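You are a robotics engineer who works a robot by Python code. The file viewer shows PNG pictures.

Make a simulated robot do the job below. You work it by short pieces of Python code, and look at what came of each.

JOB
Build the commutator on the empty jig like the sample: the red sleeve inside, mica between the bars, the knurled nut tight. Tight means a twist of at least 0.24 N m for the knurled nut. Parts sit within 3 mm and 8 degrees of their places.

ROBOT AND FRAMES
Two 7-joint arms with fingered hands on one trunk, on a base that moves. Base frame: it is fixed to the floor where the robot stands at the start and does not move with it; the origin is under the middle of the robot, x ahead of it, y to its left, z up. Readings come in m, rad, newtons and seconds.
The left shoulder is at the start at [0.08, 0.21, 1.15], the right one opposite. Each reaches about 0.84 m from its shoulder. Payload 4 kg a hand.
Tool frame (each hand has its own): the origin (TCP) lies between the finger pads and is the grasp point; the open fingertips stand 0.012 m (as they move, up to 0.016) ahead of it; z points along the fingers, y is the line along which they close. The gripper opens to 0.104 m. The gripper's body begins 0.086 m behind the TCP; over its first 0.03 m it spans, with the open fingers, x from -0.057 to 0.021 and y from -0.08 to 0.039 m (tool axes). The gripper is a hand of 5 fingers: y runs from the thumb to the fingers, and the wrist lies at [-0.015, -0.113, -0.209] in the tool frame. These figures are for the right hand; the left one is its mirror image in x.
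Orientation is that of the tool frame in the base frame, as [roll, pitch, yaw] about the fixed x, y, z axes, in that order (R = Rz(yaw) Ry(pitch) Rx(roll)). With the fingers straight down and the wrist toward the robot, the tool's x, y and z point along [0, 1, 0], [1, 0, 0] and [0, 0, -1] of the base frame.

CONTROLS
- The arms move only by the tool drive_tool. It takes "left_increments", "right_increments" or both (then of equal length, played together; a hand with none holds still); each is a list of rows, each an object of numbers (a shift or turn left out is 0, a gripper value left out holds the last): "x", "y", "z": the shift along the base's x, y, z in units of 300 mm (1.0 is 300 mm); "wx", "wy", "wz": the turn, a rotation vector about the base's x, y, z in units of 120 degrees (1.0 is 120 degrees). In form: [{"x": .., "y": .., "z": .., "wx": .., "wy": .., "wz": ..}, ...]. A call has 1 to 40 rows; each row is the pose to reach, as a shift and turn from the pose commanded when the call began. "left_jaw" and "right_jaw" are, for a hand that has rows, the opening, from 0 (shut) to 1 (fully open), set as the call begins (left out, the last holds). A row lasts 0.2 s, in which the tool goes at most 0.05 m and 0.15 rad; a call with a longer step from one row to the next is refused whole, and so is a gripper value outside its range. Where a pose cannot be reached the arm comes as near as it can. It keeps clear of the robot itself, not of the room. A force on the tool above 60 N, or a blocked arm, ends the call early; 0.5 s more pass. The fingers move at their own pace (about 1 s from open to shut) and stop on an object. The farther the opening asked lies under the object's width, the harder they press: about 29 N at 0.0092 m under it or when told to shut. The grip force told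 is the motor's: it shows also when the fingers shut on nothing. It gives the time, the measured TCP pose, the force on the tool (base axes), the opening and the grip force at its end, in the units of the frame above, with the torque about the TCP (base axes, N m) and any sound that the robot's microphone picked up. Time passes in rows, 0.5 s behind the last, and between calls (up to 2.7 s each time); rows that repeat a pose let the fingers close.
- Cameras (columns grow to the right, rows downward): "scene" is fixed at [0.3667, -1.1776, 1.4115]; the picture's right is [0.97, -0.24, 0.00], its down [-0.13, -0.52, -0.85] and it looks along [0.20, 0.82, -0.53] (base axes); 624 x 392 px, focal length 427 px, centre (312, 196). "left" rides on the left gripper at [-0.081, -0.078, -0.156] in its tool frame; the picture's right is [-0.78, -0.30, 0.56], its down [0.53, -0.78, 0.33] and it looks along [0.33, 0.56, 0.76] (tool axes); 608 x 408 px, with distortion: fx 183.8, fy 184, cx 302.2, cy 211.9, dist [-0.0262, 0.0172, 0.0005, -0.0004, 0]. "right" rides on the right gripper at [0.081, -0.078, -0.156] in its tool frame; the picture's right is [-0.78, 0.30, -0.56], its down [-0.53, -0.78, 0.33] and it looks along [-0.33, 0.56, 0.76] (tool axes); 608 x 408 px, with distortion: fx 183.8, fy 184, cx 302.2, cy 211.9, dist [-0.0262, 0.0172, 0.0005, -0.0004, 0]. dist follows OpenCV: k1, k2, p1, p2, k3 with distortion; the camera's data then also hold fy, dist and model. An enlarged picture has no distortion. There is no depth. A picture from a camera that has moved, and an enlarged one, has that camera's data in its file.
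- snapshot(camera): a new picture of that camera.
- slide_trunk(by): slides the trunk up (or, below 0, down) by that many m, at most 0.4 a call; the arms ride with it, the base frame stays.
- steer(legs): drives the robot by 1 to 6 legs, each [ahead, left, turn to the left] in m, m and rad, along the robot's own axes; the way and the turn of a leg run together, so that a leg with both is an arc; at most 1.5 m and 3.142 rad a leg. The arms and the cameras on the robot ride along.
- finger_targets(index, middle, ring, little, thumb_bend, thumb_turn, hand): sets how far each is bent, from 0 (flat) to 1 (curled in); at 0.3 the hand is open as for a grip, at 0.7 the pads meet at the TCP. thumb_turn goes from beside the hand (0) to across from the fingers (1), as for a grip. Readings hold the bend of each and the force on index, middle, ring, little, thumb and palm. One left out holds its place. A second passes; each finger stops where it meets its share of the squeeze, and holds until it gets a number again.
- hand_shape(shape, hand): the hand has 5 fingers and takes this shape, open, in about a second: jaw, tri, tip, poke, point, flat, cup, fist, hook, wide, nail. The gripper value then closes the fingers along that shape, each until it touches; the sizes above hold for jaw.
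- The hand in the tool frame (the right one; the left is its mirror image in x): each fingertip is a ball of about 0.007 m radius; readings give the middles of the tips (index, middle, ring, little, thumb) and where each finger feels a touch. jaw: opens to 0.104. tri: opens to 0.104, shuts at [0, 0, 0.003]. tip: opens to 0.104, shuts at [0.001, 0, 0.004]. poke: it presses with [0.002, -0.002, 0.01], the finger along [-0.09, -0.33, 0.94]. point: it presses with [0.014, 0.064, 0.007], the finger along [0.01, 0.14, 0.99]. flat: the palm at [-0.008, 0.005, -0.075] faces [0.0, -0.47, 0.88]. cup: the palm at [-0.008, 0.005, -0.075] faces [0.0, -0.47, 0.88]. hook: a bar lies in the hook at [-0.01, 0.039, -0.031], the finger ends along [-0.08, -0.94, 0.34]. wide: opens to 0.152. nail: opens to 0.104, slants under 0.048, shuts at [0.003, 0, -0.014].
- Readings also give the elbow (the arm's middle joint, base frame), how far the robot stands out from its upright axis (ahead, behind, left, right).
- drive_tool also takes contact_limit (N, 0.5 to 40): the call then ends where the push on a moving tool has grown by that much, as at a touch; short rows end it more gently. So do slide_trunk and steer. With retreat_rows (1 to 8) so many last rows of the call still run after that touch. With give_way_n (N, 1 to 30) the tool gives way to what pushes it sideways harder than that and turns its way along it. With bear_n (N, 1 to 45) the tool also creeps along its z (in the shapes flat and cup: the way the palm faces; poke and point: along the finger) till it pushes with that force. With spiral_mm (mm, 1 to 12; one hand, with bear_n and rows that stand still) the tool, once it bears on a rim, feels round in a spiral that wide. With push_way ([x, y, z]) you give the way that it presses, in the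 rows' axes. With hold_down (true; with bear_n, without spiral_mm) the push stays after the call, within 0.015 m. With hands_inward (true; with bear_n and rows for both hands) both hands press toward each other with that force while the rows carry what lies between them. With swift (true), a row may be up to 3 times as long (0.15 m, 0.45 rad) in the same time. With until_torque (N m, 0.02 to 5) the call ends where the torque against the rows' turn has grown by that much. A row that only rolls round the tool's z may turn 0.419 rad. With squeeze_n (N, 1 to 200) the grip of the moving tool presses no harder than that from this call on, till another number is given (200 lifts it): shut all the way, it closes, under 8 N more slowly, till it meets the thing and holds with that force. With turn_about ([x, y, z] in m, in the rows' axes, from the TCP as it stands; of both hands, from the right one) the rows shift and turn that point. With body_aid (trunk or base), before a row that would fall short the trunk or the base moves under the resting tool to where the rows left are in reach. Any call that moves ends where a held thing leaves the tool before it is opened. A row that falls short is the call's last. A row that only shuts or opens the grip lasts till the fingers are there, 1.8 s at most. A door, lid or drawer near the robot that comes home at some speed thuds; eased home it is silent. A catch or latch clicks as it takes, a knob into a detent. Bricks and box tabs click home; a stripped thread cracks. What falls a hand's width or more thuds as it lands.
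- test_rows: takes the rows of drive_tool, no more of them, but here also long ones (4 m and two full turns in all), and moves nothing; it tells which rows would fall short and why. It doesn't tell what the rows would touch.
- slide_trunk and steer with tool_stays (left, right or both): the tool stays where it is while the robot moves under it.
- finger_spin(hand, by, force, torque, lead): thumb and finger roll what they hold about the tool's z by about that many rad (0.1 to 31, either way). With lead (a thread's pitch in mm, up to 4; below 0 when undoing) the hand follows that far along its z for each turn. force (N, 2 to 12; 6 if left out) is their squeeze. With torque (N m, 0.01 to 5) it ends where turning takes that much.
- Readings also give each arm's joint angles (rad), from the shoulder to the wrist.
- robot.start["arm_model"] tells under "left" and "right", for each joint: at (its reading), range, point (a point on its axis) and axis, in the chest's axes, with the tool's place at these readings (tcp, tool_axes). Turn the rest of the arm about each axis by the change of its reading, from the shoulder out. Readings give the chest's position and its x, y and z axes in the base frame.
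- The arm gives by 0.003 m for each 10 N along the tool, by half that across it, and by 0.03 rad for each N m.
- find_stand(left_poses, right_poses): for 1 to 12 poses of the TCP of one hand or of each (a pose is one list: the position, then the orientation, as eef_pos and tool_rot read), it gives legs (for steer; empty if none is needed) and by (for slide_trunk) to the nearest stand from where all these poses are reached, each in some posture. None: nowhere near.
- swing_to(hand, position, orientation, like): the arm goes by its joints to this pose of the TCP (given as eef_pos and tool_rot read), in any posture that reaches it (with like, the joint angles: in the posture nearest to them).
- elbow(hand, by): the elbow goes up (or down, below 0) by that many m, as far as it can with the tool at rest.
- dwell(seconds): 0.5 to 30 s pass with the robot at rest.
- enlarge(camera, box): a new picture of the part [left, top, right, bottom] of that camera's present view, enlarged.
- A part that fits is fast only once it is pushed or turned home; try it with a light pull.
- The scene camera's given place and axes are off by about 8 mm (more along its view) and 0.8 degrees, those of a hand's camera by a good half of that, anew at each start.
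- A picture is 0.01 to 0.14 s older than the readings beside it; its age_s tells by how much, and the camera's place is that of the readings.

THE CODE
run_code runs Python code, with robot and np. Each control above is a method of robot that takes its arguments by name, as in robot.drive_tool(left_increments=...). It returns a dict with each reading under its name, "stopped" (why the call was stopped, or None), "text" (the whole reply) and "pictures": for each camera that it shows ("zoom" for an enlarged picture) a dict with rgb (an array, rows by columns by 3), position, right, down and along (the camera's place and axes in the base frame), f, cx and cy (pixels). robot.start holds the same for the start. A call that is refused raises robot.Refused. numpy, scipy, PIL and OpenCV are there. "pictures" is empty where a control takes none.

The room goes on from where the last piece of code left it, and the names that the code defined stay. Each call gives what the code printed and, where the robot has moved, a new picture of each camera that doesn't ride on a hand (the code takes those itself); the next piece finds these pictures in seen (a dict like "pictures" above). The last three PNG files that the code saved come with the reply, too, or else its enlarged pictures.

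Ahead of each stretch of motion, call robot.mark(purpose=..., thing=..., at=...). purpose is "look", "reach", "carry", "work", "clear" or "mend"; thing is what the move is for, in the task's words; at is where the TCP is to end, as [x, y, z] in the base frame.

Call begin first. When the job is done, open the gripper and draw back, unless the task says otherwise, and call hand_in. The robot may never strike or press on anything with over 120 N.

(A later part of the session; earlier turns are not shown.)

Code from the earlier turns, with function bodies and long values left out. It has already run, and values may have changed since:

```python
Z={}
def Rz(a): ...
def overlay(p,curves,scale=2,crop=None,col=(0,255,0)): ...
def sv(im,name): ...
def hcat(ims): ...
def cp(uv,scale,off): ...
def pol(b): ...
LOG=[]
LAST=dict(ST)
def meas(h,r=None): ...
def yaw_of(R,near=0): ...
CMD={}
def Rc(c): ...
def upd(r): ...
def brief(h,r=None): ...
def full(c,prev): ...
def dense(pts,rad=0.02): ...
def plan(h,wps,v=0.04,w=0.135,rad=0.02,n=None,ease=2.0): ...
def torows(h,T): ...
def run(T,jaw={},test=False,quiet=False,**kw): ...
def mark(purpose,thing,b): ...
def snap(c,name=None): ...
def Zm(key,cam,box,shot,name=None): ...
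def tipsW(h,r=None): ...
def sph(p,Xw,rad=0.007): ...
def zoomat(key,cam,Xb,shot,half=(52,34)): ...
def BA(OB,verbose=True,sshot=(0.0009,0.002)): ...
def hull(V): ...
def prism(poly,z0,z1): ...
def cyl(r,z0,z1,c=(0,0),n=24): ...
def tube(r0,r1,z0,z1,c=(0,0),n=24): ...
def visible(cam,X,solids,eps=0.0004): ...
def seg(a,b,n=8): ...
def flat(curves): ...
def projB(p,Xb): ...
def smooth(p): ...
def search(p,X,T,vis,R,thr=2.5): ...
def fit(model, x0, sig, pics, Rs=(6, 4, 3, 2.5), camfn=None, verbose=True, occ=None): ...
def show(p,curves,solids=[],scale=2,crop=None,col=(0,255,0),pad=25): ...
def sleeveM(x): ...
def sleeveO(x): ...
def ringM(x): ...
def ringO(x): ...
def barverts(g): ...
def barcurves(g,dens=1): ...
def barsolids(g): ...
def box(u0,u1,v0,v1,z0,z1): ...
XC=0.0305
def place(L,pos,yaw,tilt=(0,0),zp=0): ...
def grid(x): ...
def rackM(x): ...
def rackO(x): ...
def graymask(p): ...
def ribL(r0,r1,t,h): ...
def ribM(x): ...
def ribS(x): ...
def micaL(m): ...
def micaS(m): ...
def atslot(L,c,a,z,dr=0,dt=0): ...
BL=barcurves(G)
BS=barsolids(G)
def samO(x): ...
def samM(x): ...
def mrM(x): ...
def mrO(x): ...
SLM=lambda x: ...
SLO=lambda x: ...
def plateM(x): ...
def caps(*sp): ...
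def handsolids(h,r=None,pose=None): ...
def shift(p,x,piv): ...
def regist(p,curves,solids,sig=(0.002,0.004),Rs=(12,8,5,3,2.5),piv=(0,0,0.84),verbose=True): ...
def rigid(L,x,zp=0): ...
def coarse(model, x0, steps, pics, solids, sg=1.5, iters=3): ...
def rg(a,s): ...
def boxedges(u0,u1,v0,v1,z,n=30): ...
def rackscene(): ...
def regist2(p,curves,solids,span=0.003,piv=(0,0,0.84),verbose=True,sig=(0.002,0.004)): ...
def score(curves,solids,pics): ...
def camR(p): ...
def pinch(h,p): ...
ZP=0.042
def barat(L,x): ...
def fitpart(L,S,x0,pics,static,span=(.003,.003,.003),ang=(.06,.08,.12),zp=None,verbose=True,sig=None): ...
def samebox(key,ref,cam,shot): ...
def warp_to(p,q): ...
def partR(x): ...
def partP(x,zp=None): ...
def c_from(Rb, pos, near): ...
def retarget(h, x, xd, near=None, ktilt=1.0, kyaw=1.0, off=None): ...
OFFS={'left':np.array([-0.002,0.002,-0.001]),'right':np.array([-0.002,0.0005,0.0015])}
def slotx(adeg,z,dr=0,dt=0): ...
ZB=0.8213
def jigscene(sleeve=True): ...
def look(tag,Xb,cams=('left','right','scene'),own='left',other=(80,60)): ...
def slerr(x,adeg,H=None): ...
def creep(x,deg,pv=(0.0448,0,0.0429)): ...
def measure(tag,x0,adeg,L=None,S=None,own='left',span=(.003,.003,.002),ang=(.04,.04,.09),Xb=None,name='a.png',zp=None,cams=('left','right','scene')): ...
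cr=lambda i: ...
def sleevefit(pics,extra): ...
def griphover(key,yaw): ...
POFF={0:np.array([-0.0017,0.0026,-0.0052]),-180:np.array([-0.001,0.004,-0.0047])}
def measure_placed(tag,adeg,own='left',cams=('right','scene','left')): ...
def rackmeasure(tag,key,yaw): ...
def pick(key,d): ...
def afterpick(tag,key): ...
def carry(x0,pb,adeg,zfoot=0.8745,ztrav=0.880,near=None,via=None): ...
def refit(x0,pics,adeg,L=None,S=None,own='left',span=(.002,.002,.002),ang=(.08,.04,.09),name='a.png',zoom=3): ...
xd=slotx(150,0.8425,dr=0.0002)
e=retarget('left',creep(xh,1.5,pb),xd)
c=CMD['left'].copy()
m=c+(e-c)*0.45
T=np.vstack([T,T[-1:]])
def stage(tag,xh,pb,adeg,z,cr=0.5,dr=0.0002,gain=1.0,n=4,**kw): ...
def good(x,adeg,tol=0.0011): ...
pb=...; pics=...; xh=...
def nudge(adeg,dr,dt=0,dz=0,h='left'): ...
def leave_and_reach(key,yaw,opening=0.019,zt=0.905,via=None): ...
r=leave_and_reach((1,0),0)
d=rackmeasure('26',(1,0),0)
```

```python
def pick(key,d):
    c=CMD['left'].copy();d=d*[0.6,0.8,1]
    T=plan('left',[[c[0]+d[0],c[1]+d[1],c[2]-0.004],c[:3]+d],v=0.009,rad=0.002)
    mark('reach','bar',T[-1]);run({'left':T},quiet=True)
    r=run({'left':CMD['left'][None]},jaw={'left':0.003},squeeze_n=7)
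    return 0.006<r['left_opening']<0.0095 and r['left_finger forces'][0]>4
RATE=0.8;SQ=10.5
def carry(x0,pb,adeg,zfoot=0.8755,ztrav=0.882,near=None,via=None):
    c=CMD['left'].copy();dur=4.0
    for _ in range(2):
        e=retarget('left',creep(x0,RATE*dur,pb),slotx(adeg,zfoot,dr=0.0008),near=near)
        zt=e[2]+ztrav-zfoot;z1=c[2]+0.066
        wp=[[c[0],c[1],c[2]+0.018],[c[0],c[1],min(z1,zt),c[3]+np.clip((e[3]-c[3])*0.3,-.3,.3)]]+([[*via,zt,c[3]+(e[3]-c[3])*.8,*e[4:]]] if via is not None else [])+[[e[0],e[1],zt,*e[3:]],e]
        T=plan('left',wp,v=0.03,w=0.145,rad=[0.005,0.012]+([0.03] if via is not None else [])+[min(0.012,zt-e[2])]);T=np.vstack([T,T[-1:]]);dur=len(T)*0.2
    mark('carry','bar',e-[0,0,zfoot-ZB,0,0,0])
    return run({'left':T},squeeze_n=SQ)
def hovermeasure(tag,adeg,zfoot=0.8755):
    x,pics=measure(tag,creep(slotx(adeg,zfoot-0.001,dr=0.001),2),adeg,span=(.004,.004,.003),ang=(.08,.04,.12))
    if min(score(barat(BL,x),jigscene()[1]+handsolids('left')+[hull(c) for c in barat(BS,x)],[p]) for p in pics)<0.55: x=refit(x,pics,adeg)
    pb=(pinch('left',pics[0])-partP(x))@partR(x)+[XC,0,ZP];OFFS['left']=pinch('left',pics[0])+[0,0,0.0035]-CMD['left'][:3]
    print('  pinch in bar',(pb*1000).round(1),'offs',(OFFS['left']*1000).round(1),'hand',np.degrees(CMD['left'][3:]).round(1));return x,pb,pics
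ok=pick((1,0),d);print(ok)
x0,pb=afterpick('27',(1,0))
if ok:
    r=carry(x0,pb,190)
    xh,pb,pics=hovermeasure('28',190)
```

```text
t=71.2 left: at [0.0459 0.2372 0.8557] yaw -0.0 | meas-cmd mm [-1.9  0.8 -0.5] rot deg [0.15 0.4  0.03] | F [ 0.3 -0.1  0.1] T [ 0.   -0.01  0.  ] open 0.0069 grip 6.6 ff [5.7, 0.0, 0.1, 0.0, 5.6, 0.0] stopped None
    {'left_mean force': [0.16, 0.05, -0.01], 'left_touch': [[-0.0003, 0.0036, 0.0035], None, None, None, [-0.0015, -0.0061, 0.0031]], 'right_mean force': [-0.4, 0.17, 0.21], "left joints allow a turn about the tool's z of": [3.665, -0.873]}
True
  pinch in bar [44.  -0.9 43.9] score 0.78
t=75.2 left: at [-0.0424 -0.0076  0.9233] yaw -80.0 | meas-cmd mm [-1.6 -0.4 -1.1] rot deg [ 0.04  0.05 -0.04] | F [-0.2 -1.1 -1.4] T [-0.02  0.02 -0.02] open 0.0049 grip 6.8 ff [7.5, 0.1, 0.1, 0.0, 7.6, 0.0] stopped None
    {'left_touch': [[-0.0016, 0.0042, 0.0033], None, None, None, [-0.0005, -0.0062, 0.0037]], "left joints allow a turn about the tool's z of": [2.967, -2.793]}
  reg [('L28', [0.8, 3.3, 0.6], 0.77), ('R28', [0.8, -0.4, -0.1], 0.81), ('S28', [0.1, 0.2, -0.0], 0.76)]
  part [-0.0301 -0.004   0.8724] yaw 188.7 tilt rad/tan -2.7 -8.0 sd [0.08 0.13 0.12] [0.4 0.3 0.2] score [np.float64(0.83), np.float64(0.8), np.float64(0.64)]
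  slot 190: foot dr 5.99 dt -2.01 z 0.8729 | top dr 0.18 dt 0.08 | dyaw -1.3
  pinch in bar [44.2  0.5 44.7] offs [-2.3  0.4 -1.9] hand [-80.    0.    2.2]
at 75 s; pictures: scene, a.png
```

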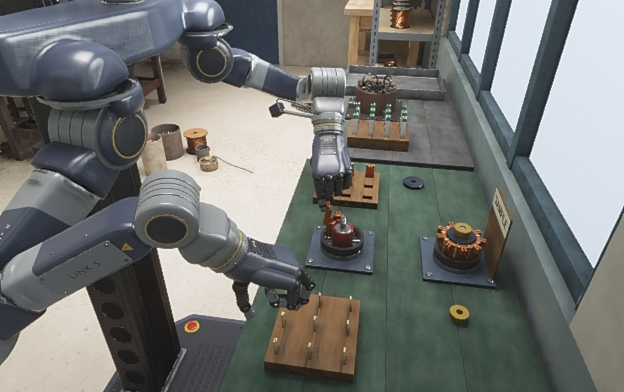

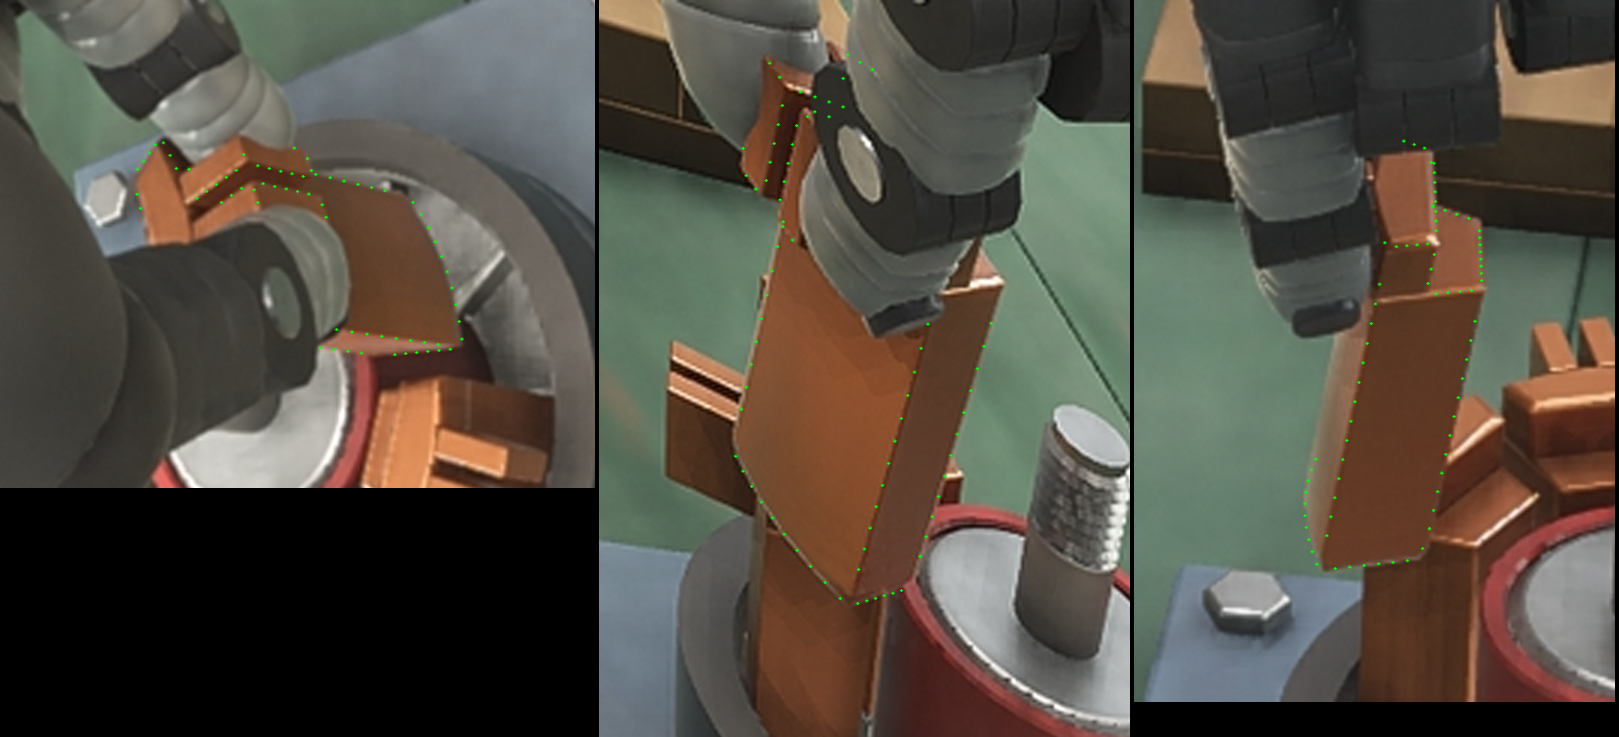

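```python
def stage1(tag,xh,pb,adeg,cr=1.5,z=0.842,dr=0.0005):
    xd=slotx(adeg,z,dr=dr);e=retarget('left',creep(xh,cr,pb),xd)
    c=CMD['left'].copy();m=c+(e-c)*0.5;m[2]=c[2]-0.002
    T=plan('left',[m,e],v=0.009,w=0.07,rad=0.002);T=np.vstack([T,T[-1:]])
    r=run({'left':T})
    x,pics=measure(tag,xd,adeg,ang=(.08,.04,.09))
    return x,(pinch('left',pics[0])-partP(x))@partR(x)+[XC,0,ZP],pics
def stage(tag,xh,pb,adeg,z,cr=0.4,dr=0.0005,gain=0.75,**kw):
    xd=slotx(adeg,z,dr=dr);xc=creep(xh,cr,pb)
    xa=xc+gain*np.r_[(xd-xc)[:3],(xd[3]-xc[3]+np.pi)%(2*np.pi)-np.pi,(xd-xc)[4:]];xa[2]=z
    e=retarget('left',xc,xa,ktilt=0.7);c=CMD['left'].copy()
    m=e.copy();m[2]=c[2]+(e[2]-c[2])*0.3
    T=plan('left',[m,e],v=0.008,w=0.06,rad=0.002);T=np.vstack([T,T[-1:]])
    r=run({'left':T},**kw)
    x,pics=measure(tag,xd,adeg,ang=(.06,.04,.06),span=(.002,.002,.003))
    return x,(pinch('left',pics[0])-partP(x))@partR(x)+[XC,0,ZP],pics
def errs(x,adeg):
    Rr=Rz(np.radians(adeg));o=slotx(adeg,0)[:3];return (partP(x)+partR(x)@np.array([0,0,-ZP])-o)@Rr,(np.degrees(x[3])-adeg+180)%360-180
def insert(tag,xh,pb,adeg,cr=1.5):
    xh,pb,pics=stage1(tag+'a',xh,pb,adeg,cr)
    f,dy=errs(xh,adeg)
    if not(-0.0025<f[0]<0.0035 and abs(f[1])<0.0025 and abs(dy)<4.5):print('HALT a');return xh,pb,pics,False
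    xh,pb,pics=stage(tag+'b',xh,pb,adeg,0.8285,contact_limit=3)
    f,dy=errs(xh,adeg)
    if LAST['stopped'] or not(abs(f[1])<0.0013 and abs(dy)<4 and f[2]<0.831):print('HALT b');return xh,pb,pics,False
    xh,pb,pics=stage(tag+'c',xh,pb,adeg,ZB,cr=0,contact_limit=3)
    f,dy=errs(xh,adeg);return xh,pb,pics,f[2]<0.8238
xh,pb,pics,ok=insert('29',xh,pb,190,cr=2);print(ok)
```

```text
t=77.1 left: at [-0.046  -0.0059  0.8901] yaw -78.7 | meas-cmd mm [-3.8  1.4 -2. ] rot deg [ 0.22 -0.22  0.08] | F [ 0.4 -1.  -0.8] T [-0.01 -0.    0.01] open 0.0046 grip 7.0 ff [7.0, 0.1, 0.1, 0.1, 7.0, 0.0] stopped None
    {'left_touch': [[-0.0001, 0.0037, 0.0044], None, None, None, [0.0003, -0.0071, 0.0044]], "left joints allow a turn about the tool's z of": [3.316, -1.571]}
  reg [('L29a', [-0.8, 2.9, -0.1], 0.76), ('R29a', [0.7, -0.4, -0.0], 0.78), ('S29a', [0.1, 0.2, -0.1], 0.73)]
  part [-0.0321 -0.002   0.8402] yaw 191.2 tilt rad/tan -1.0 -5.2 sd [0.09 0.14 0.13] [0.5 0.3 0.2] score [np.float64(0.79), np.float64(0.67), np.float64(0.6)]
  slot 190: foot dr 5.63 dt -2.90 z 0.8404 | top dr 1.81 dt -2.27 | dyaw 1.2
HALT a
False
at 77 s; pictures: scene, a.png
```

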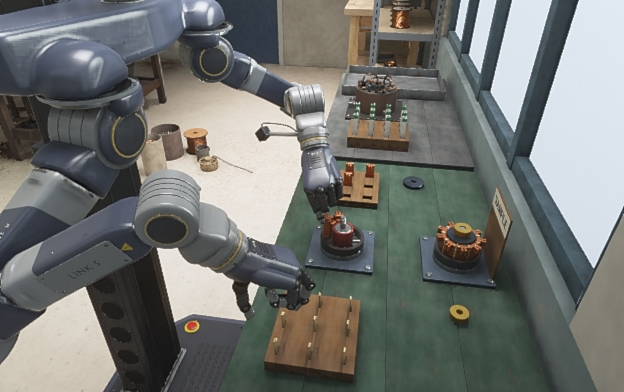

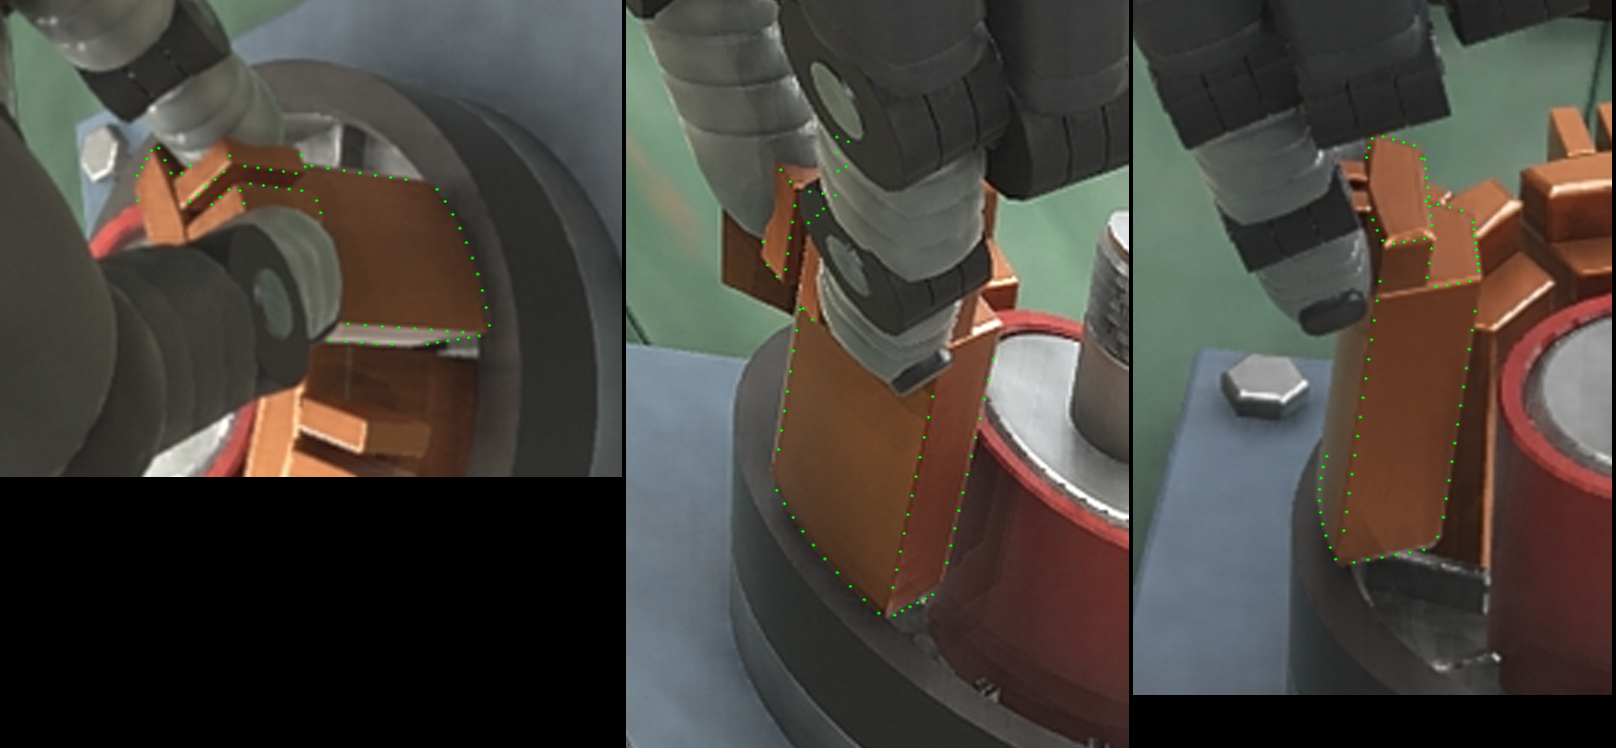

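```python
print(pb*1000)
xd=creep(slotx(190,0.8415),4.0,(XC,0,0));xd[:2]+=0.0008*np.array([np.cos(np.radians(190)),np.sin(np.radians(190))]);slerr(xd,190)
e=retarget('left',xh,xd);print(e-CMD['left'])
c=CMD['left'].copy();r=run({'left':np.array([(c+e)/2,e,e])})
xh,pics=measure('30',xd,190,ang=(.06,.04,.06))
pb=(pinch('left',pics[0])-partP(xh))@partR(xh)+[XC,0,ZP];print(pb*1000)
```

```text
[44.0719  0.5907 45.0737]
  slot 190: foot dr 0.80 dt -0.00 z 0.8415 | top dr -2.13 dt -0.00 | dyaw 0.0
[ 0.004  -0.0012  0.001  -0.0196 -0.017   0.0208]
t=78.2 left: at [-0.0409 -0.0074  0.893 ] yaw -79.5 | meas-cmd mm [-2.7  1.1 -0. ] rot deg [ 0.38 -0.07 -0.25] | F [ 0.2 -0.4 -1.2] T [ 0.01  0.04 -0.01] open 0.0049 grip 9.6 ff [8.9, 0.1, 0.0, 0.0, 8.8, 0.1] stopped None
    {'left_touch': [[-0.0025, 0.0046, 0.0044], None, None, None, [-0.0012, -0.0061, 0.0038]], "left joints allow a turn about the tool's z of": [3.316, -1.571]}
  reg [('L30', [-0.9, 1.7, -0.4], 0.77), ('R30', [0.7, -0.5, 0.0], 0.82), ('S30', [0.1, 0.3, -0.1], 0.76)]
  part [-0.0284 -0.0038  0.8417] yaw 189.7 tilt rad/tan 0.7 -5.7 sd [0.09 0.15 0.13] [0.5 0.3 0.2] score [np.float64(0.77), np.float64(0.63), np.float64(0.58)]
  slot 190: foot dr 2.57 dt 0.62 z 0.8419 | top dr -1.57 dt 0.16 | dyaw -0.3
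[43.6238  0.4833 44.6886]
at 78 s; pictures: scene, a.png
```

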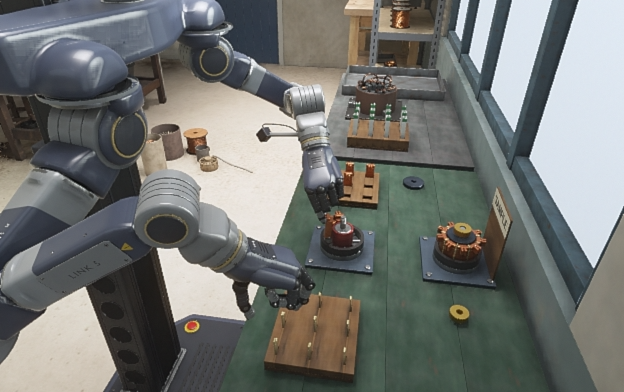

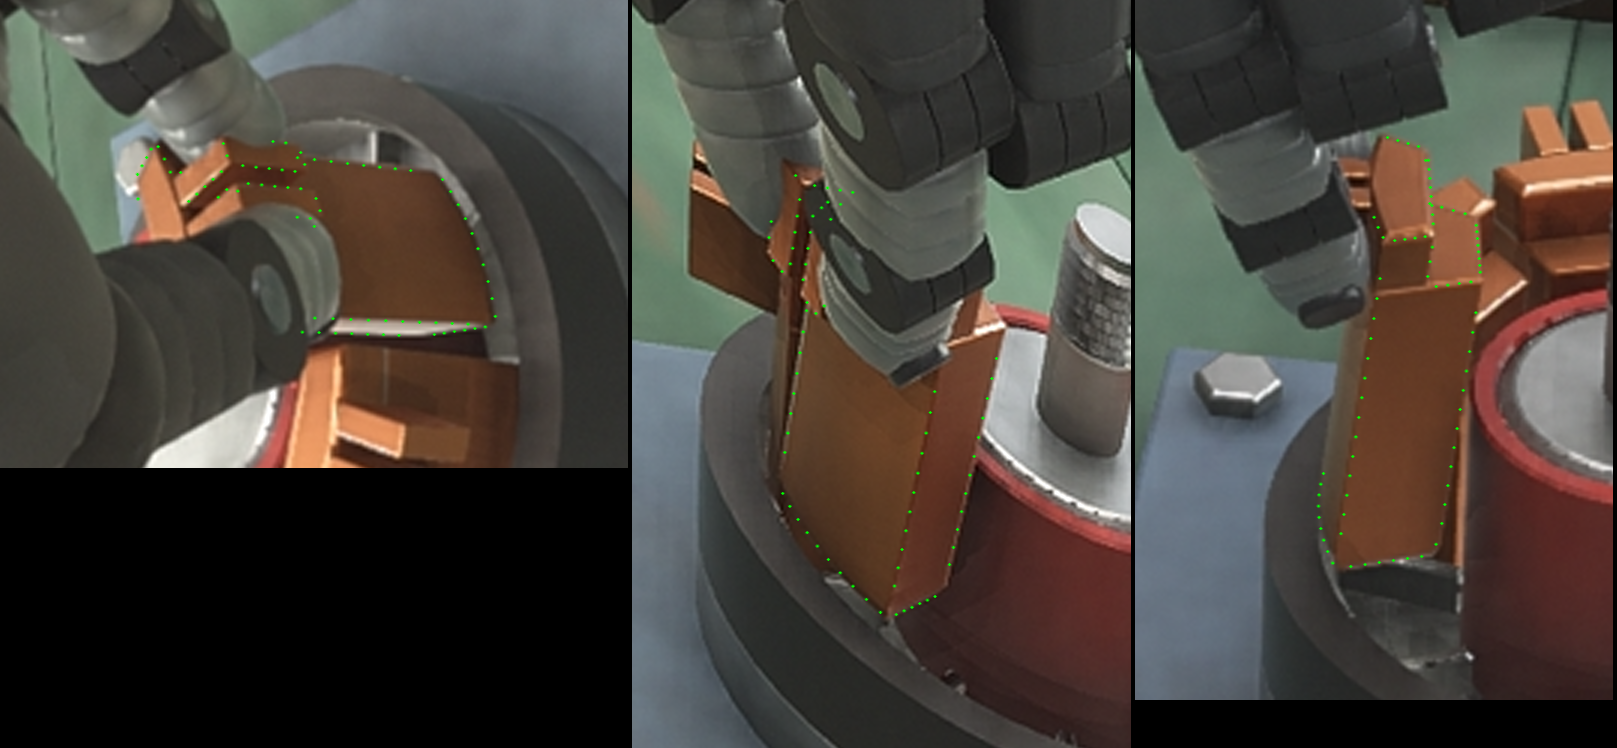

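```python
xd=slotx(190,0.8285,dr=0.0003);e=retarget('left',creep(xh,0.8,pb),xd,ktilt=0.8);c=CMD['left'].copy();print(np.degrees(e[3:]))
m=e.copy();m[2]+=0.0125
T=np.array([(c+m)/2,m,m*0.6+e*0.4,e,e])
r=run({'left':T},contact_limit=3)
xh,pics=measure('31',xd,190,ang=(.06,.04,.06),span=(.002,.002,.003));pb=(pinch('left',pics[0])-partP(xh))@partR(xh)+[XC,0,ZP];print(pb*1000)
f,dy=errs(xh,190)
if not LAST['stopped'] and abs(f[1])<0.0013 and abs(dy)<4 and f[2]<0.831:
    xh,pb,pics=stage('32',xh,pb,190,ZB,cr=0,contact_limit=3)
```

```text
[-79.6624  -3.3896  18.5616]
t=79.8 left: at [-0.0423 -0.0066  0.8782] yaw -79.7 | meas-cmd mm [-2.6  2.  -0.6] rot deg [ 0.17 -0.05  0.11] | F [ 0.7  0.2 -0.7] T [-0.01 -0.    0.  ] open 0.0046 grip 7.5 ff [7.0, 0.0, 0.0, 0.0, 7.1, 0.0] stopped None
    {'left_touch': [[-0.0014, 0.0042, 0.0042], None, None, None, [-0.0004, -0.0068, 0.0031]], "left joints allow a turn about the tool's z of": [3.491, -1.745]}
  reg [('L31', [-0.1, 2.2, -1.2], 0.78), ('R31', [0.7, -0.4, -0.1], 0.82), ('S31', [-0.0, -1.0, 1.0], 0.73)]
  part [-0.0292 -0.0023  0.8288] yaw 190.6 tilt rad/tan -0.1 -1.8 sd [0.09 0.17 0.15] [0.6 0.3 0.3] score [np.float64(0.77), np.float64(0.58), np.float64(0.68)]
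  slot 190: foot dr 0.33 dt -1.51 z 0.8289 | top dr -0.99 dt -1.44 | dyaw 0.6
[43.7875  0.6848 44.835 ]
at 80 s; pictures: scene, a.png
```

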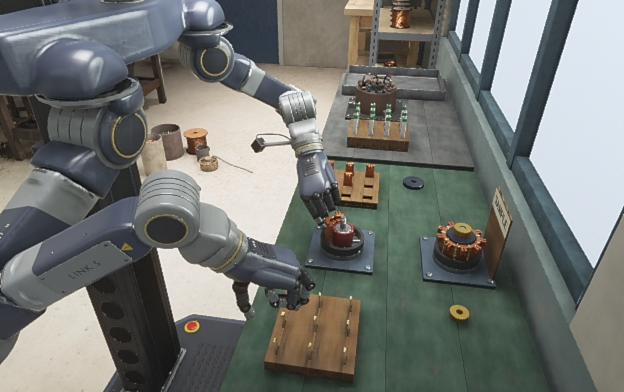

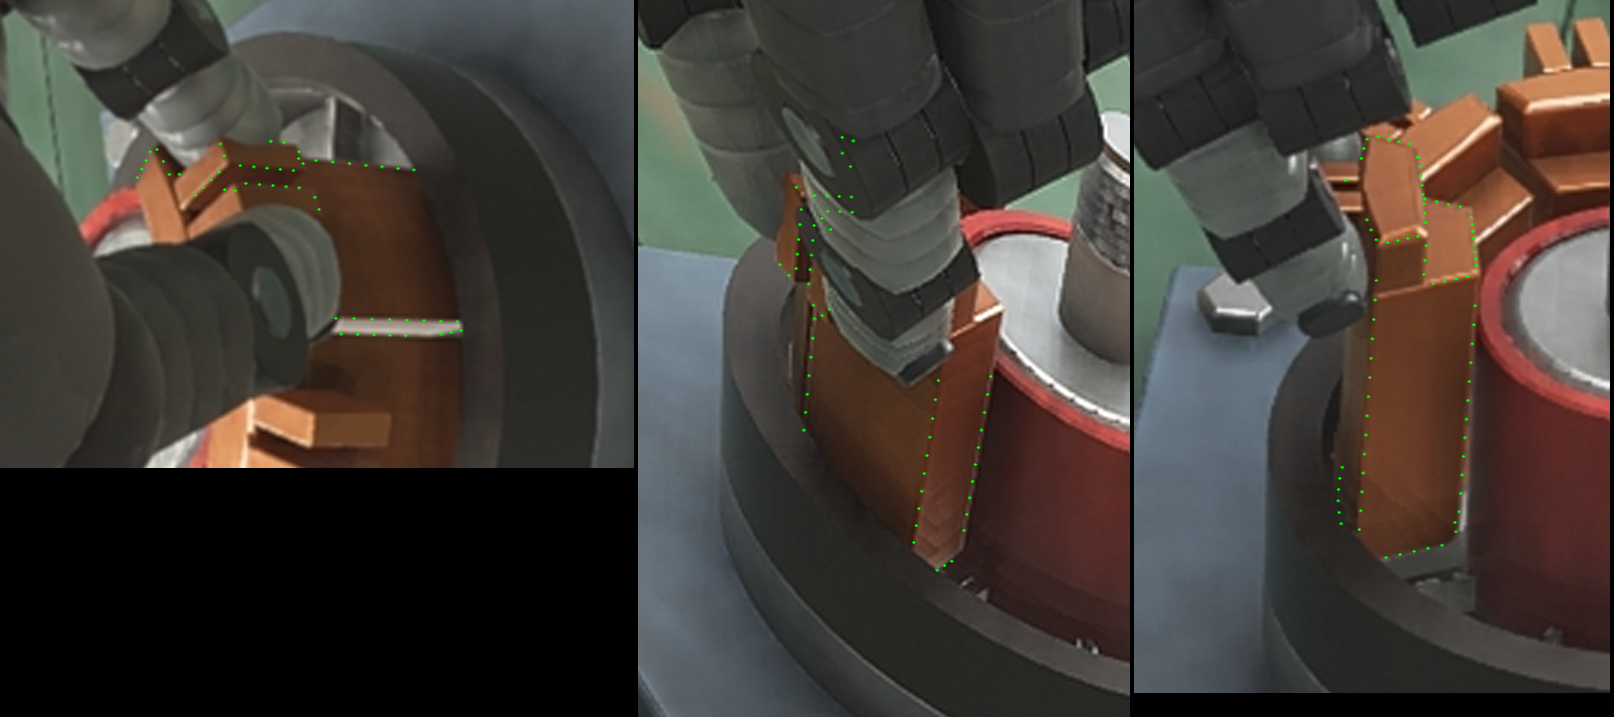

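```python
nudge(190,0.0008,0.0012)
xs_=xh.copy();xs_[:3]+=Rz(np.radians(190))@np.array([0.0008,0.0012,0])
xh,pb,pics=stage('32',xs_,pb,190,ZB,cr=0,contact_limit=3)
```

```text
t=81.6 left: at [-0.0437 -0.0084  0.8713] yaw -80.2 | meas-cmd mm [-3.1  1.7  0.2] rot deg [-0.08 -0.19  0.05] | F [ 0.6  0.6 -0.5] T [ 0.01  0.04 -0.02] open 0.0051 grip 4.9 ff [5.2, 0.0, 0.1, 0.0, 5.3, 0.0] stopped None
    {'left_touch': [[-0.0009, 0.003, 0.0036], None, None, None, [-0.0009, -0.0064, 0.0029]], "left joints allow a turn about the tool's z of": [3.665, -1.92]}
  reg [('L32', [-0.6, 1.9, -0.2], 0.77), ('R32', [0.9, -0.2, -0.1], 0.82), ('S32', [0.0, 0.3, -0.1], 0.73)]
  part [-0.0296 -0.0035  0.8217] yaw 189.2 tilt rad/tan 0.0 -0.7 sd [0.1  0.19 0.18] [0.6 0.5 0.3] score [np.float64(0.59), np.float64(0.64), np.float64(0.76)]
  slot 190: foot dr 0.09 dt -0.33 z 0.8217 | top dr -0.42 dt -0.33 | dyaw -0.8
at 82 s; pictures: scene, a.png
```

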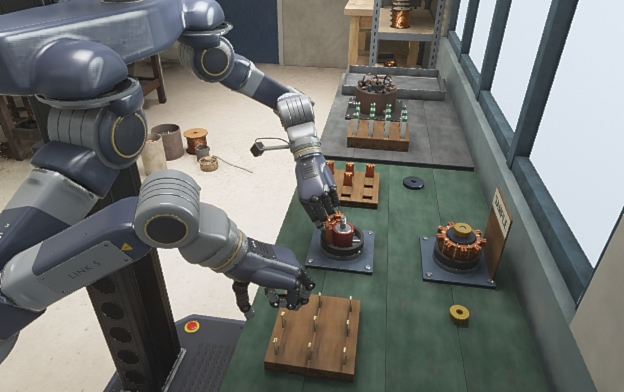

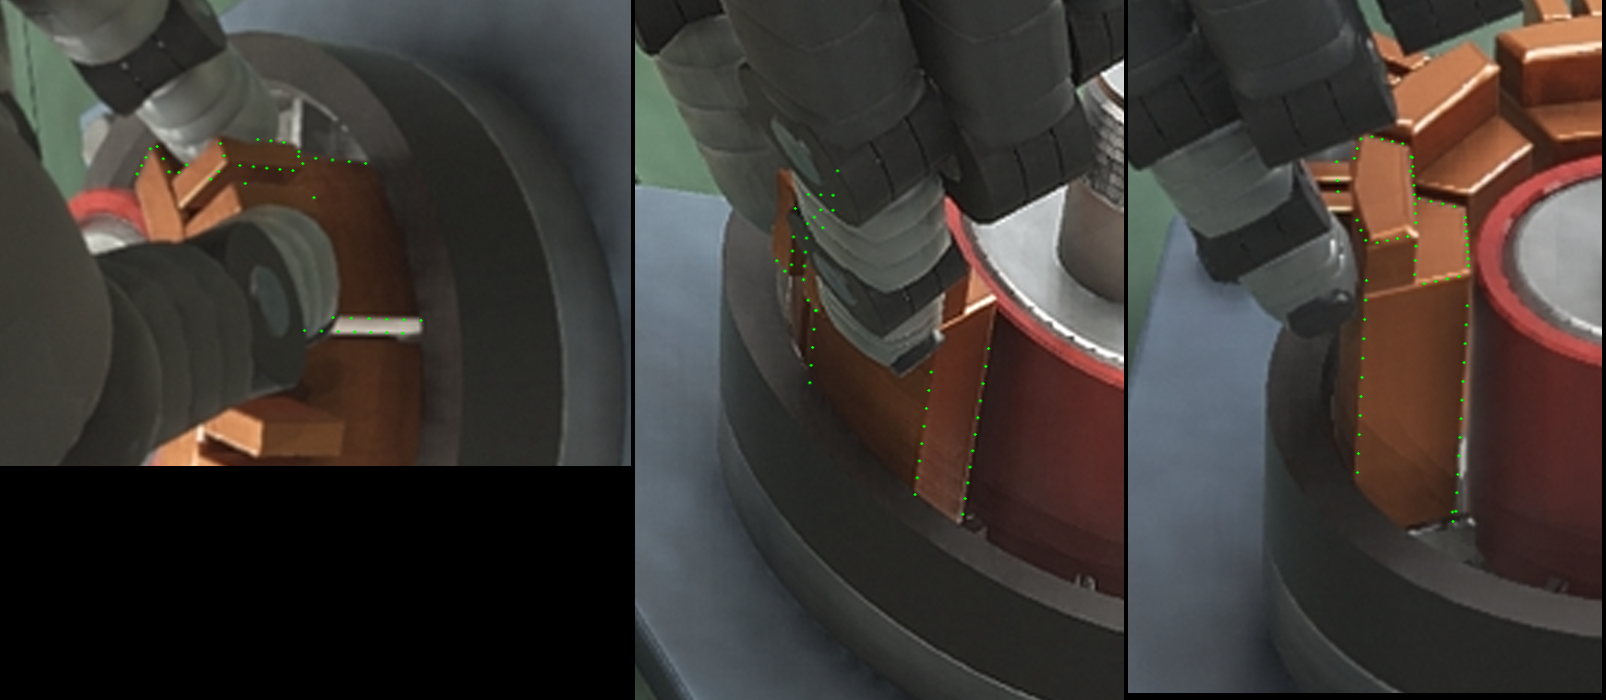

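```python
def leave_and_reach(adeg,key,yaw,opening=0.019,zt=0.905):
    c=CMD['left'].copy();gp,hv=griphover(key,yaw)
    mark('clear','bar',c+[0,0,0.03,0,0,0])
    up=c.copy();up[:3]+=Rz(np.radians(adeg))@np.array([0.0012,0,0.003])
    run({'left':np.array([c,c,up])},jaw={'left':0.0145},quiet=True);c=CMD['left'].copy()
    T=plan('left',[[c[0],c[1],c[2]+0.016],[c[0],c[1],zt,c[3]+np.clip(hv[3]-c[3],-.15,.15)],[hv[0],hv[1],0.895,*hv[3:]],hv],v=0.035,w=0.145,rad=[0.005,0.012,0.015]);T=np.vstack([T,T[-1:]])
    mark('reach','bar',hv-[0,0,0.016,0,0,0])
    return run({'left':T},jaw={'left':opening})
def pick(key,d):
    c=CMD['left'].copy();d=d*[0.8,0.8,1]-[0,0,0.0005]
    T=plan('left',[[c[0]+d[0],c[1]+d[1],c[2]-0.004],c[:3]+d],v=0.009,rad=0.002)
    mark('reach','bar',T[-1]);run({'left':T},quiet=True)
    r=run({'left':CMD['left'][None]},jaw={'left':0.0},squeeze_n=7,quiet=True)
    if not(0.0045<r['left_opening']<0.0095 and r['left_finger forces'][0]>4):brief('left');return False
    r=run({'left':CMD['left'][None]},squeeze_n=SQ)
    return 0.004<r['left_opening']<0.0095 and r['left_finger forces'][0]>4
SQ=11;RATE=0.3;XG=0.0445
POFF[0]=np.array([-0.0026,0.0015,-0.0052])
r=leave_and_reach(190,(0,0),0)
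measure_placed('33',190,cams=('right','scene'))
d=rackmeasure('34',(0,0),0)
ok=pick((0,0),d);print(ok)
x0,pb=afterpick('35',(0,0))
```

```text
t=86.2 left: at [-0.0092  0.2369  0.8717] yaw 0.0 | meas-cmd mm [-2.   0.9 -0.6] rot deg [ 0.15 -0.06 -0.03] | F [-0.8 -0.2 -0.4] T [0.01 0.04 0.  ] open 0.0166 grip 0.0 ff [0.1, 0.1, 0.0, 0.0, 0.0, 0.0] stopped None
    {"left joints allow a turn about the tool's z of": [3.84, -0.698]}
  part [-0.0302 -0.0039  0.8218] yaw 188.5 tilt rad/tan -0.8 0.9 sd [0.08 0.2  0.18] [0.5 0.5 0.3] score [np.float64(0.8), np.float64(0.81)]
  slot 190: foot dr -0.41 dt -0.67 z 0.8218 | top dr 0.26 dt -0.07 | dyaw -1.5
  reg mm [-2.27  0.22 -1.12] deg [0.08 0.02 0.06] score 0.73
  to go mm [ -0.1   0.2 -16.8] pinch-cmd [-2.5  1.3 -4.4]
t=88.3 left: at [-0.0086  0.2388  0.8542] yaw -0.0 | meas-cmd mm [-1.3  2.6 -0.8] rot deg [0.15 0.   0.03] | F [-0.1  0.3 -0.2] T [-0.01  0.01 -0.02] open 0.0032 grip 7.0 ff [7.5, 0.0, 0.0, 0.0, 7.4, 0.0] stopped None
False
  pinch in bar [44.  -0.7 42.6] score 0.71
at 88 s; pictures: scene, a.png, b.png
```

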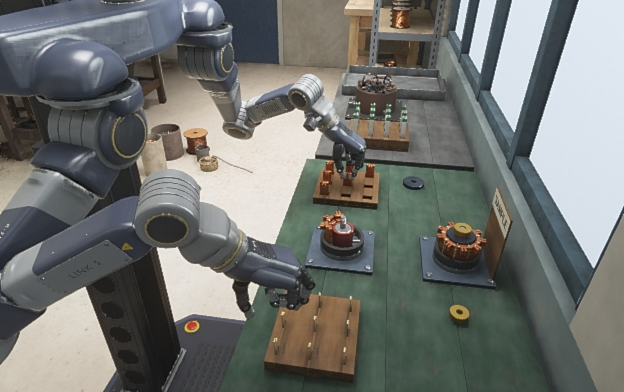

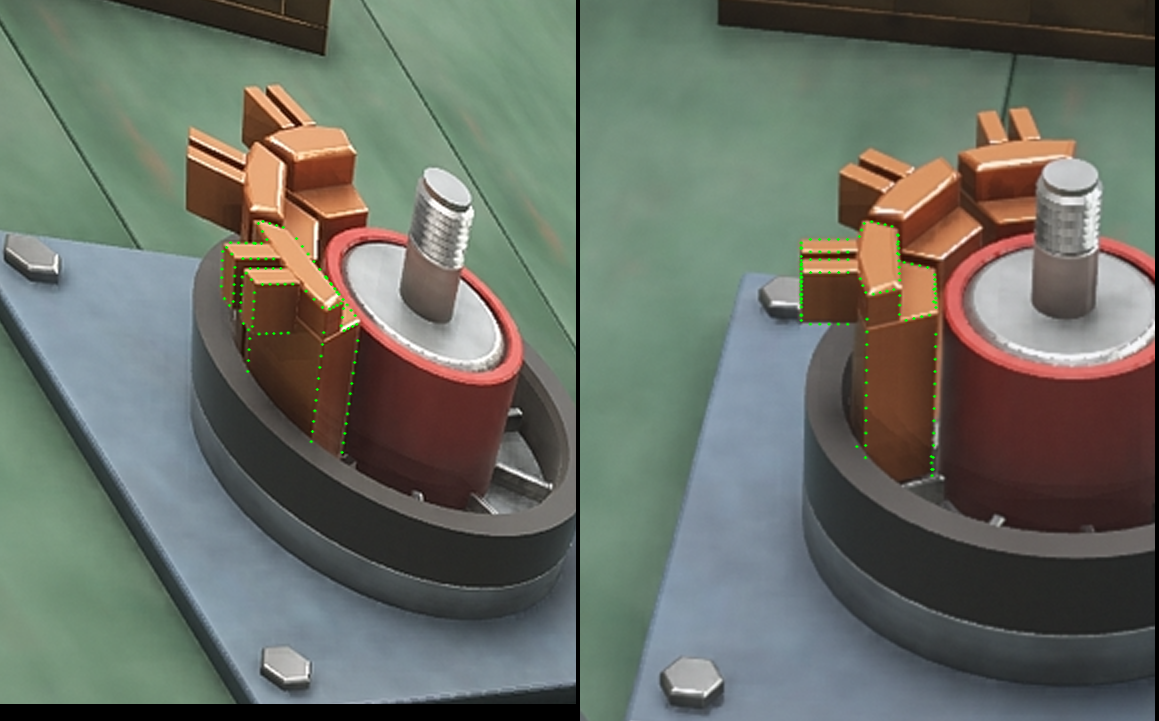

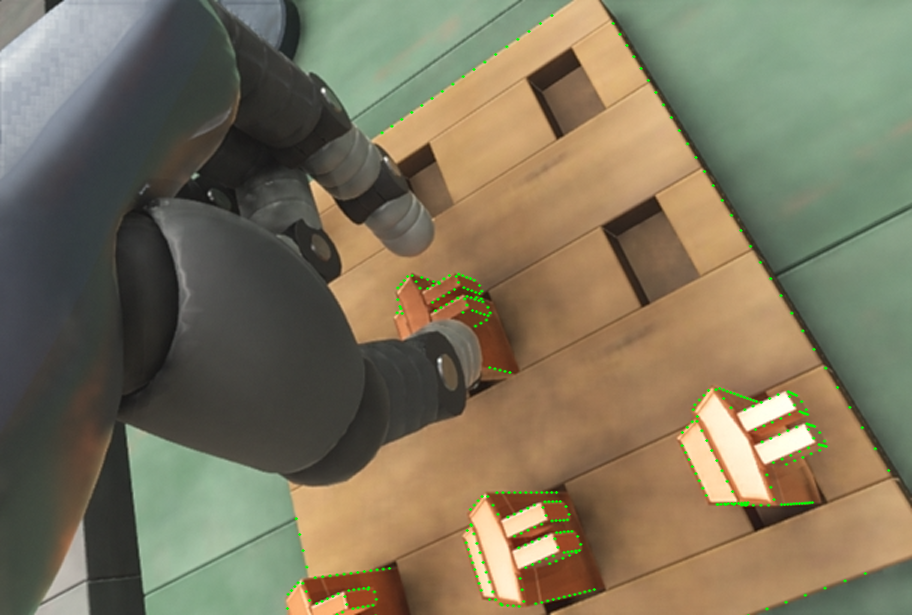

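```python
print(LAST['left_fingertips'],LAST.get('left_touch'),LAST['left_bend'])
for l in LOG[-30:]: print(l['t'],l['left_opening'],l['left_grasp_force'],l['left_fingertips'][0],l['left_fingertips'][4],l['left_bend'])
zoomat('L35z','left',griphover((0,0),0)[0],'L35',(52,34))
sv(hcat([overlay(Z['L35z'],[],2,(150,50,470,350)),overlay(Z['S35'],[],3,(170,70,470,290)),overlay(Z['S11'],[],3,(220,70,420,290))]),'a.png')
```

```text
[[-0.0008, 0.0072, 0.0045], [0.009, -0.0038, -0.0521], [0.0252, -0.0059, -0.0602], [0.0359, -0.0073, -0.0664], [-0.0006, -0.0128, 0.0032]] [[-0.002, 0.0042, 0.0047], None, None, None, [-0.0004, -0.0059, 0.0029]] [0.67, 0.96, 0.98, 0.99, 0.67, 1.0]
32.7 0.0075 7.0 [-0.001, 0.0083, 0.0043] [0.0002, -0.0115, 0.0031] [0.68, 1.0, 1.0, 1.0, 0.67, 1.0]
33.4 0.0075 6.9 [-0.001, 0.0083, 0.0043] [0.0002, -0.0115, 0.0031] [0.68, 1.0, 1.0, 1.0, 0.67, 1.0]
41.2 0.0075 7.2 [-0.001, 0.0083, 0.0043] [0.0002, -0.0115, 0.0031] [0.68, 1.0, 1.0, 1.0, 0.67, 1.0]
42.7 0.0077 7.6 [-0.001, 0.0083, 0.0043] [-0.0013, -0.0113, 0.0035] [0.68, 1.0, 1.0, 1.0, 0.67, 1.0]
44.0 0.0073 7.5 [-0.0016, 0.0105, 0.004] [-0.0004, -0.0103, 0.0013] [0.68, 1.0, 1.0, 1.0, 0.67, 1.0]
45.2 0.0073 6.8 [-0.0016, 0.0105, 0.004] [-0.0004, -0.0103, 0.0013] [0.68, 1.0, 1.0, 1.0, 0.67, 1.0]
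45.7 0.0073 7.3 [-0.0016, 0.0105, 0.004] [-0.0004, -0.0103, 0.0013] [0.68, 1.0, 1.0, 1.0, 0.67, 1.0]
47.2 0.0186 0.1 [-0.0003, 0.0167, 0.0036] [0.0005, -0.017, 0.0035] [0.62, 0.94, 0.96, 0.97, 0.62, 1.0]
52.2 0.0187 0.1 [-0.0003, 0.0167, 0.0036] [0.0005, -0.017, 0.0035] [0.62, 0.93, 0.95, 0.96, 0.62, 1.0]
53.3 0.0187 0.1 [-0.0003, 0.0167, 0.0036] [0.0005, -0.017, 0.0035] [0.62, 0.93, 0.95, 0.96, 0.62, 1.0]
54.6 0.0073 6.4 [-0.0009, 0.0079, 0.0038] [0.0007, -0.012, 0.0016] [0.69, 0.96, 0.98, 0.99, 0.66, 1.0]
58.5 0.0065 7.8 [-0.0009, 0.0079, 0.0038] [0.0001, -0.0123, 0.003] [0.69, 1.0, 1.0, 1.0, 0.66, 1.0]
60.4 0.0067 9.3 [-0.0006, 0.0073, 0.0039] [-0.0002, -0.0119, 0.0034] [0.69, 1.0, 1.0, 1.0, 0.66, 1.0]
61.7 0.0067 9.6 [-0.0006, 0.0073, 0.0039] [-0.0002, -0.0119, 0.0034] [0.69, 1.0, 1.0, 1.0, 0.66, 1.0]
62.6 0.0067 9.5 [-0.0006, 0.0073, 0.0039] [-0.0002, -0.0119, 0.0034] [0.69, 1.0, 1.0, 1.0, 0.66, 1.0]
63.0 0.0067 9.4 [-0.0006, 0.0073, 0.0039] [-0.0002, -0.0119, 0.0034] [0.69, 1.0, 1.0, 1.0, 0.66, 1.0]
64.7 0.0144 0.1 [-0.0005, 0.0142, 0.0041] [-0.0003, -0.0152, 0.0029] [0.64, 0.94, 0.96, 0.97, 0.64, 1.0]
68.4 0.0186 0.1 [-0.0004, 0.0155, 0.0039] [-0.0004, -0.0181, 0.0025] [0.62, 0.93, 0.95, 0.96, 0.62, 1.0]
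69.9 0.0186 0.1 [-0.0004, 0.0155, 0.0039] [-0.0004, -0.0181, 0.0025] [0.62, 0.93, 0.95, 0.96, 0.62, 1.0]
71.2 0.0069 6.6 [-0.0021, 0.0065, 0.0036] [-0.0001, -0.0123, 0.0034] [0.68, 0.96, 0.98, 1.0, 0.66, 1.0]
75.2 0.0049 6.8 [-0.0012, 0.0079, 0.004] [-0.0004, -0.0123, 0.0025] [0.68, 1.0, 1.0, 1.0, 0.67, 1.0]
77.1 0.0046 7.0 [-0.0012, 0.0079, 0.004] [-0.0004, -0.0123, 0.0025] [0.67, 1.0, 1.0, 1.0, 0.66, 1.0]
78.2 0.0049 9.6 [-0.0021, 0.0087, 0.0041] [-0.0002, -0.0119, 0.0021] [0.68, 1.0, 1.0, 1.0, 0.67, 1.0]
79.8 0.0046 7.5 [-0.0006, 0.0087, 0.0039] [-0.0017, -0.012, 0.0032] [0.67, 1.0, 1.0, 1.0, 0.67, 1.0]
80.5 0.005 4.8 [-0.0007, 0.0084, 0.0046] [-0.0017, -0.012, 0.0032] [0.67, 1.0, 1.0, 1.0, 0.67, 1.0]
81.6 0.0051 4.9 [-0.0006, 0.0083, 0.0041] [-0.0017, -0.012, 0.0032] [0.68, 0.99, 1.0, 1.0, 0.67, 1.0]
83.3 0.0131 0.1 [0.0001, 0.014, 0.0039] [-0.0016, -0.0146, 0.0032] [0.63, 0.95, 0.97, 0.98, 0.64, 1.0]
86.2 0.0166 0.0 [0.0003, 0.0163, 0.0039] [0.0003, -0.0172, 0.003] [0.62, 0.93, 0.95, 0.96, 0.63, 1.0]
87.0 0.0166 0.0 [0.0003, 0.0163, 0.0039] [0.0003, -0.0172, 0.003] [0.62, 0.93, 0.95, 0.96, 0.63, 1.0]
88.3 0.0032 7.0 [-0.0008, 0.0072, 0.0045] [-0.0006, -0.0128, 0.0032] [0.67, 0.96, 0.98, 0.99, 0.67, 1.0]
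at 88 s; pictures: none, as the robot has not moved
```

View /workdir/runs/start0/a.png

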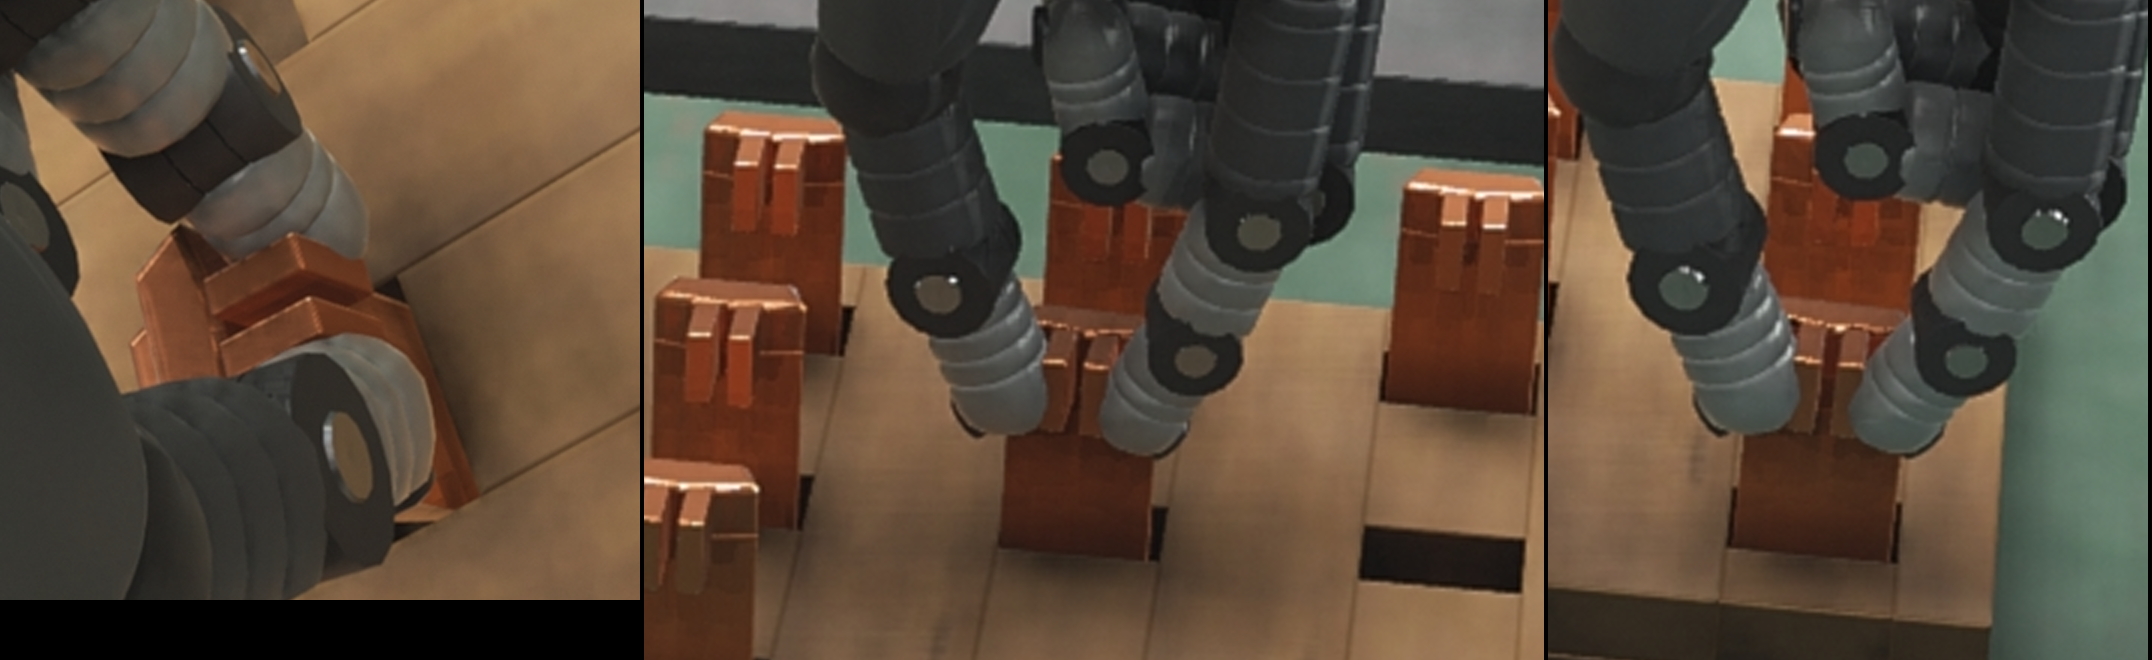

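```python
r=run({'left':CMD['left'][None]},squeeze_n=SQ)
print(r['left_fingertips'],r.get('left_touch'))
if r['left_finger forces'][0]>6:
    r=carry(x0,pb,230,via=(-0.058,0.01))
    xh,pb,pics=hovermeasure('36',230)
```

```text
t=88.9 left: at [-0.0085  0.2387  0.8542] yaw -0.0 | meas-cmd mm [-1.2  2.5 -0.8] rot deg [0.15 0.   0.03] | F [-0.1 -0.  -0.2] T [ 0.05 -0.02  0.01] open 0.0029 grip 11.3 ff [11.7, 0.0, 0.0, 0.0, 11.5, 0.1] stopped None
    {'left_mean force': [-0.16, -0.36, 0.28], 'left_touch': [[-0.0005, 0.0037, 0.0041], None, None, None, [0.0, -0.006, 0.0029]], 'right_mean force': [0.34, 0.05, 0.47], "left joints allow a turn about the tool's z of": [3.84, -0.873]}
[[-0.0011, 0.0074, 0.003], [0.0083, -0.0042, -0.0568], [0.0246, -0.0062, -0.0643], [0.0362, -0.0058, -0.0691], [-0.0006, -0.0128, 0.0032]] [[-0.0005, 0.0037, 0.0041], None, None, None, [0.0, -0.006, 0.0029]]
t=92.1 left: at [-0.0278 -0.0341  0.9242] yaw -40.0 | meas-cmd mm [-1.8  0.3  1. ] rot deg [ 0.02 -0.15  0.02] | F [ 0.7  0.9 -1.5] T [-0.01  0.02  0.04] open 0.0029 grip 10.8 ff [11.3, 0.1, 0.0, 0.0, 11.4, 0.1] stopped None
    {'left_touch': [[-0.0016, 0.0041, 0.0038], None, None, None, [-0.0013, -0.0062, 0.003]], "left joints allow a turn about the tool's z of": [3.665, -2.269]}
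  reg [('L36', [-0.2, 1.9, 0.5], 0.74), ('R36', [0.6, -0.6, 0.1], 0.81), ('S36', [0.1, 0.5, -0.3], 0.76)]
  part [-0.02   -0.0226  0.8752] yaw 227.3 tilt rad/tan -1.3 -5.9 sd [0.14 0.15 0.13] [0.6 0.2 0.3] score [np.float64(0.75), np.float64(0.79), np.float64(0.72)]
  slot 230: foot dr 5.07 dt -1.13 z 0.8754 | top dr 0.81 dt -0.01 | dyaw -2.7
  pinch in bar [44.3  0.6 43.2] offs [-2.7  1.3  0.1] hand [-40.    0.    0.8]
at 92 s; pictures: scene, a.png
```

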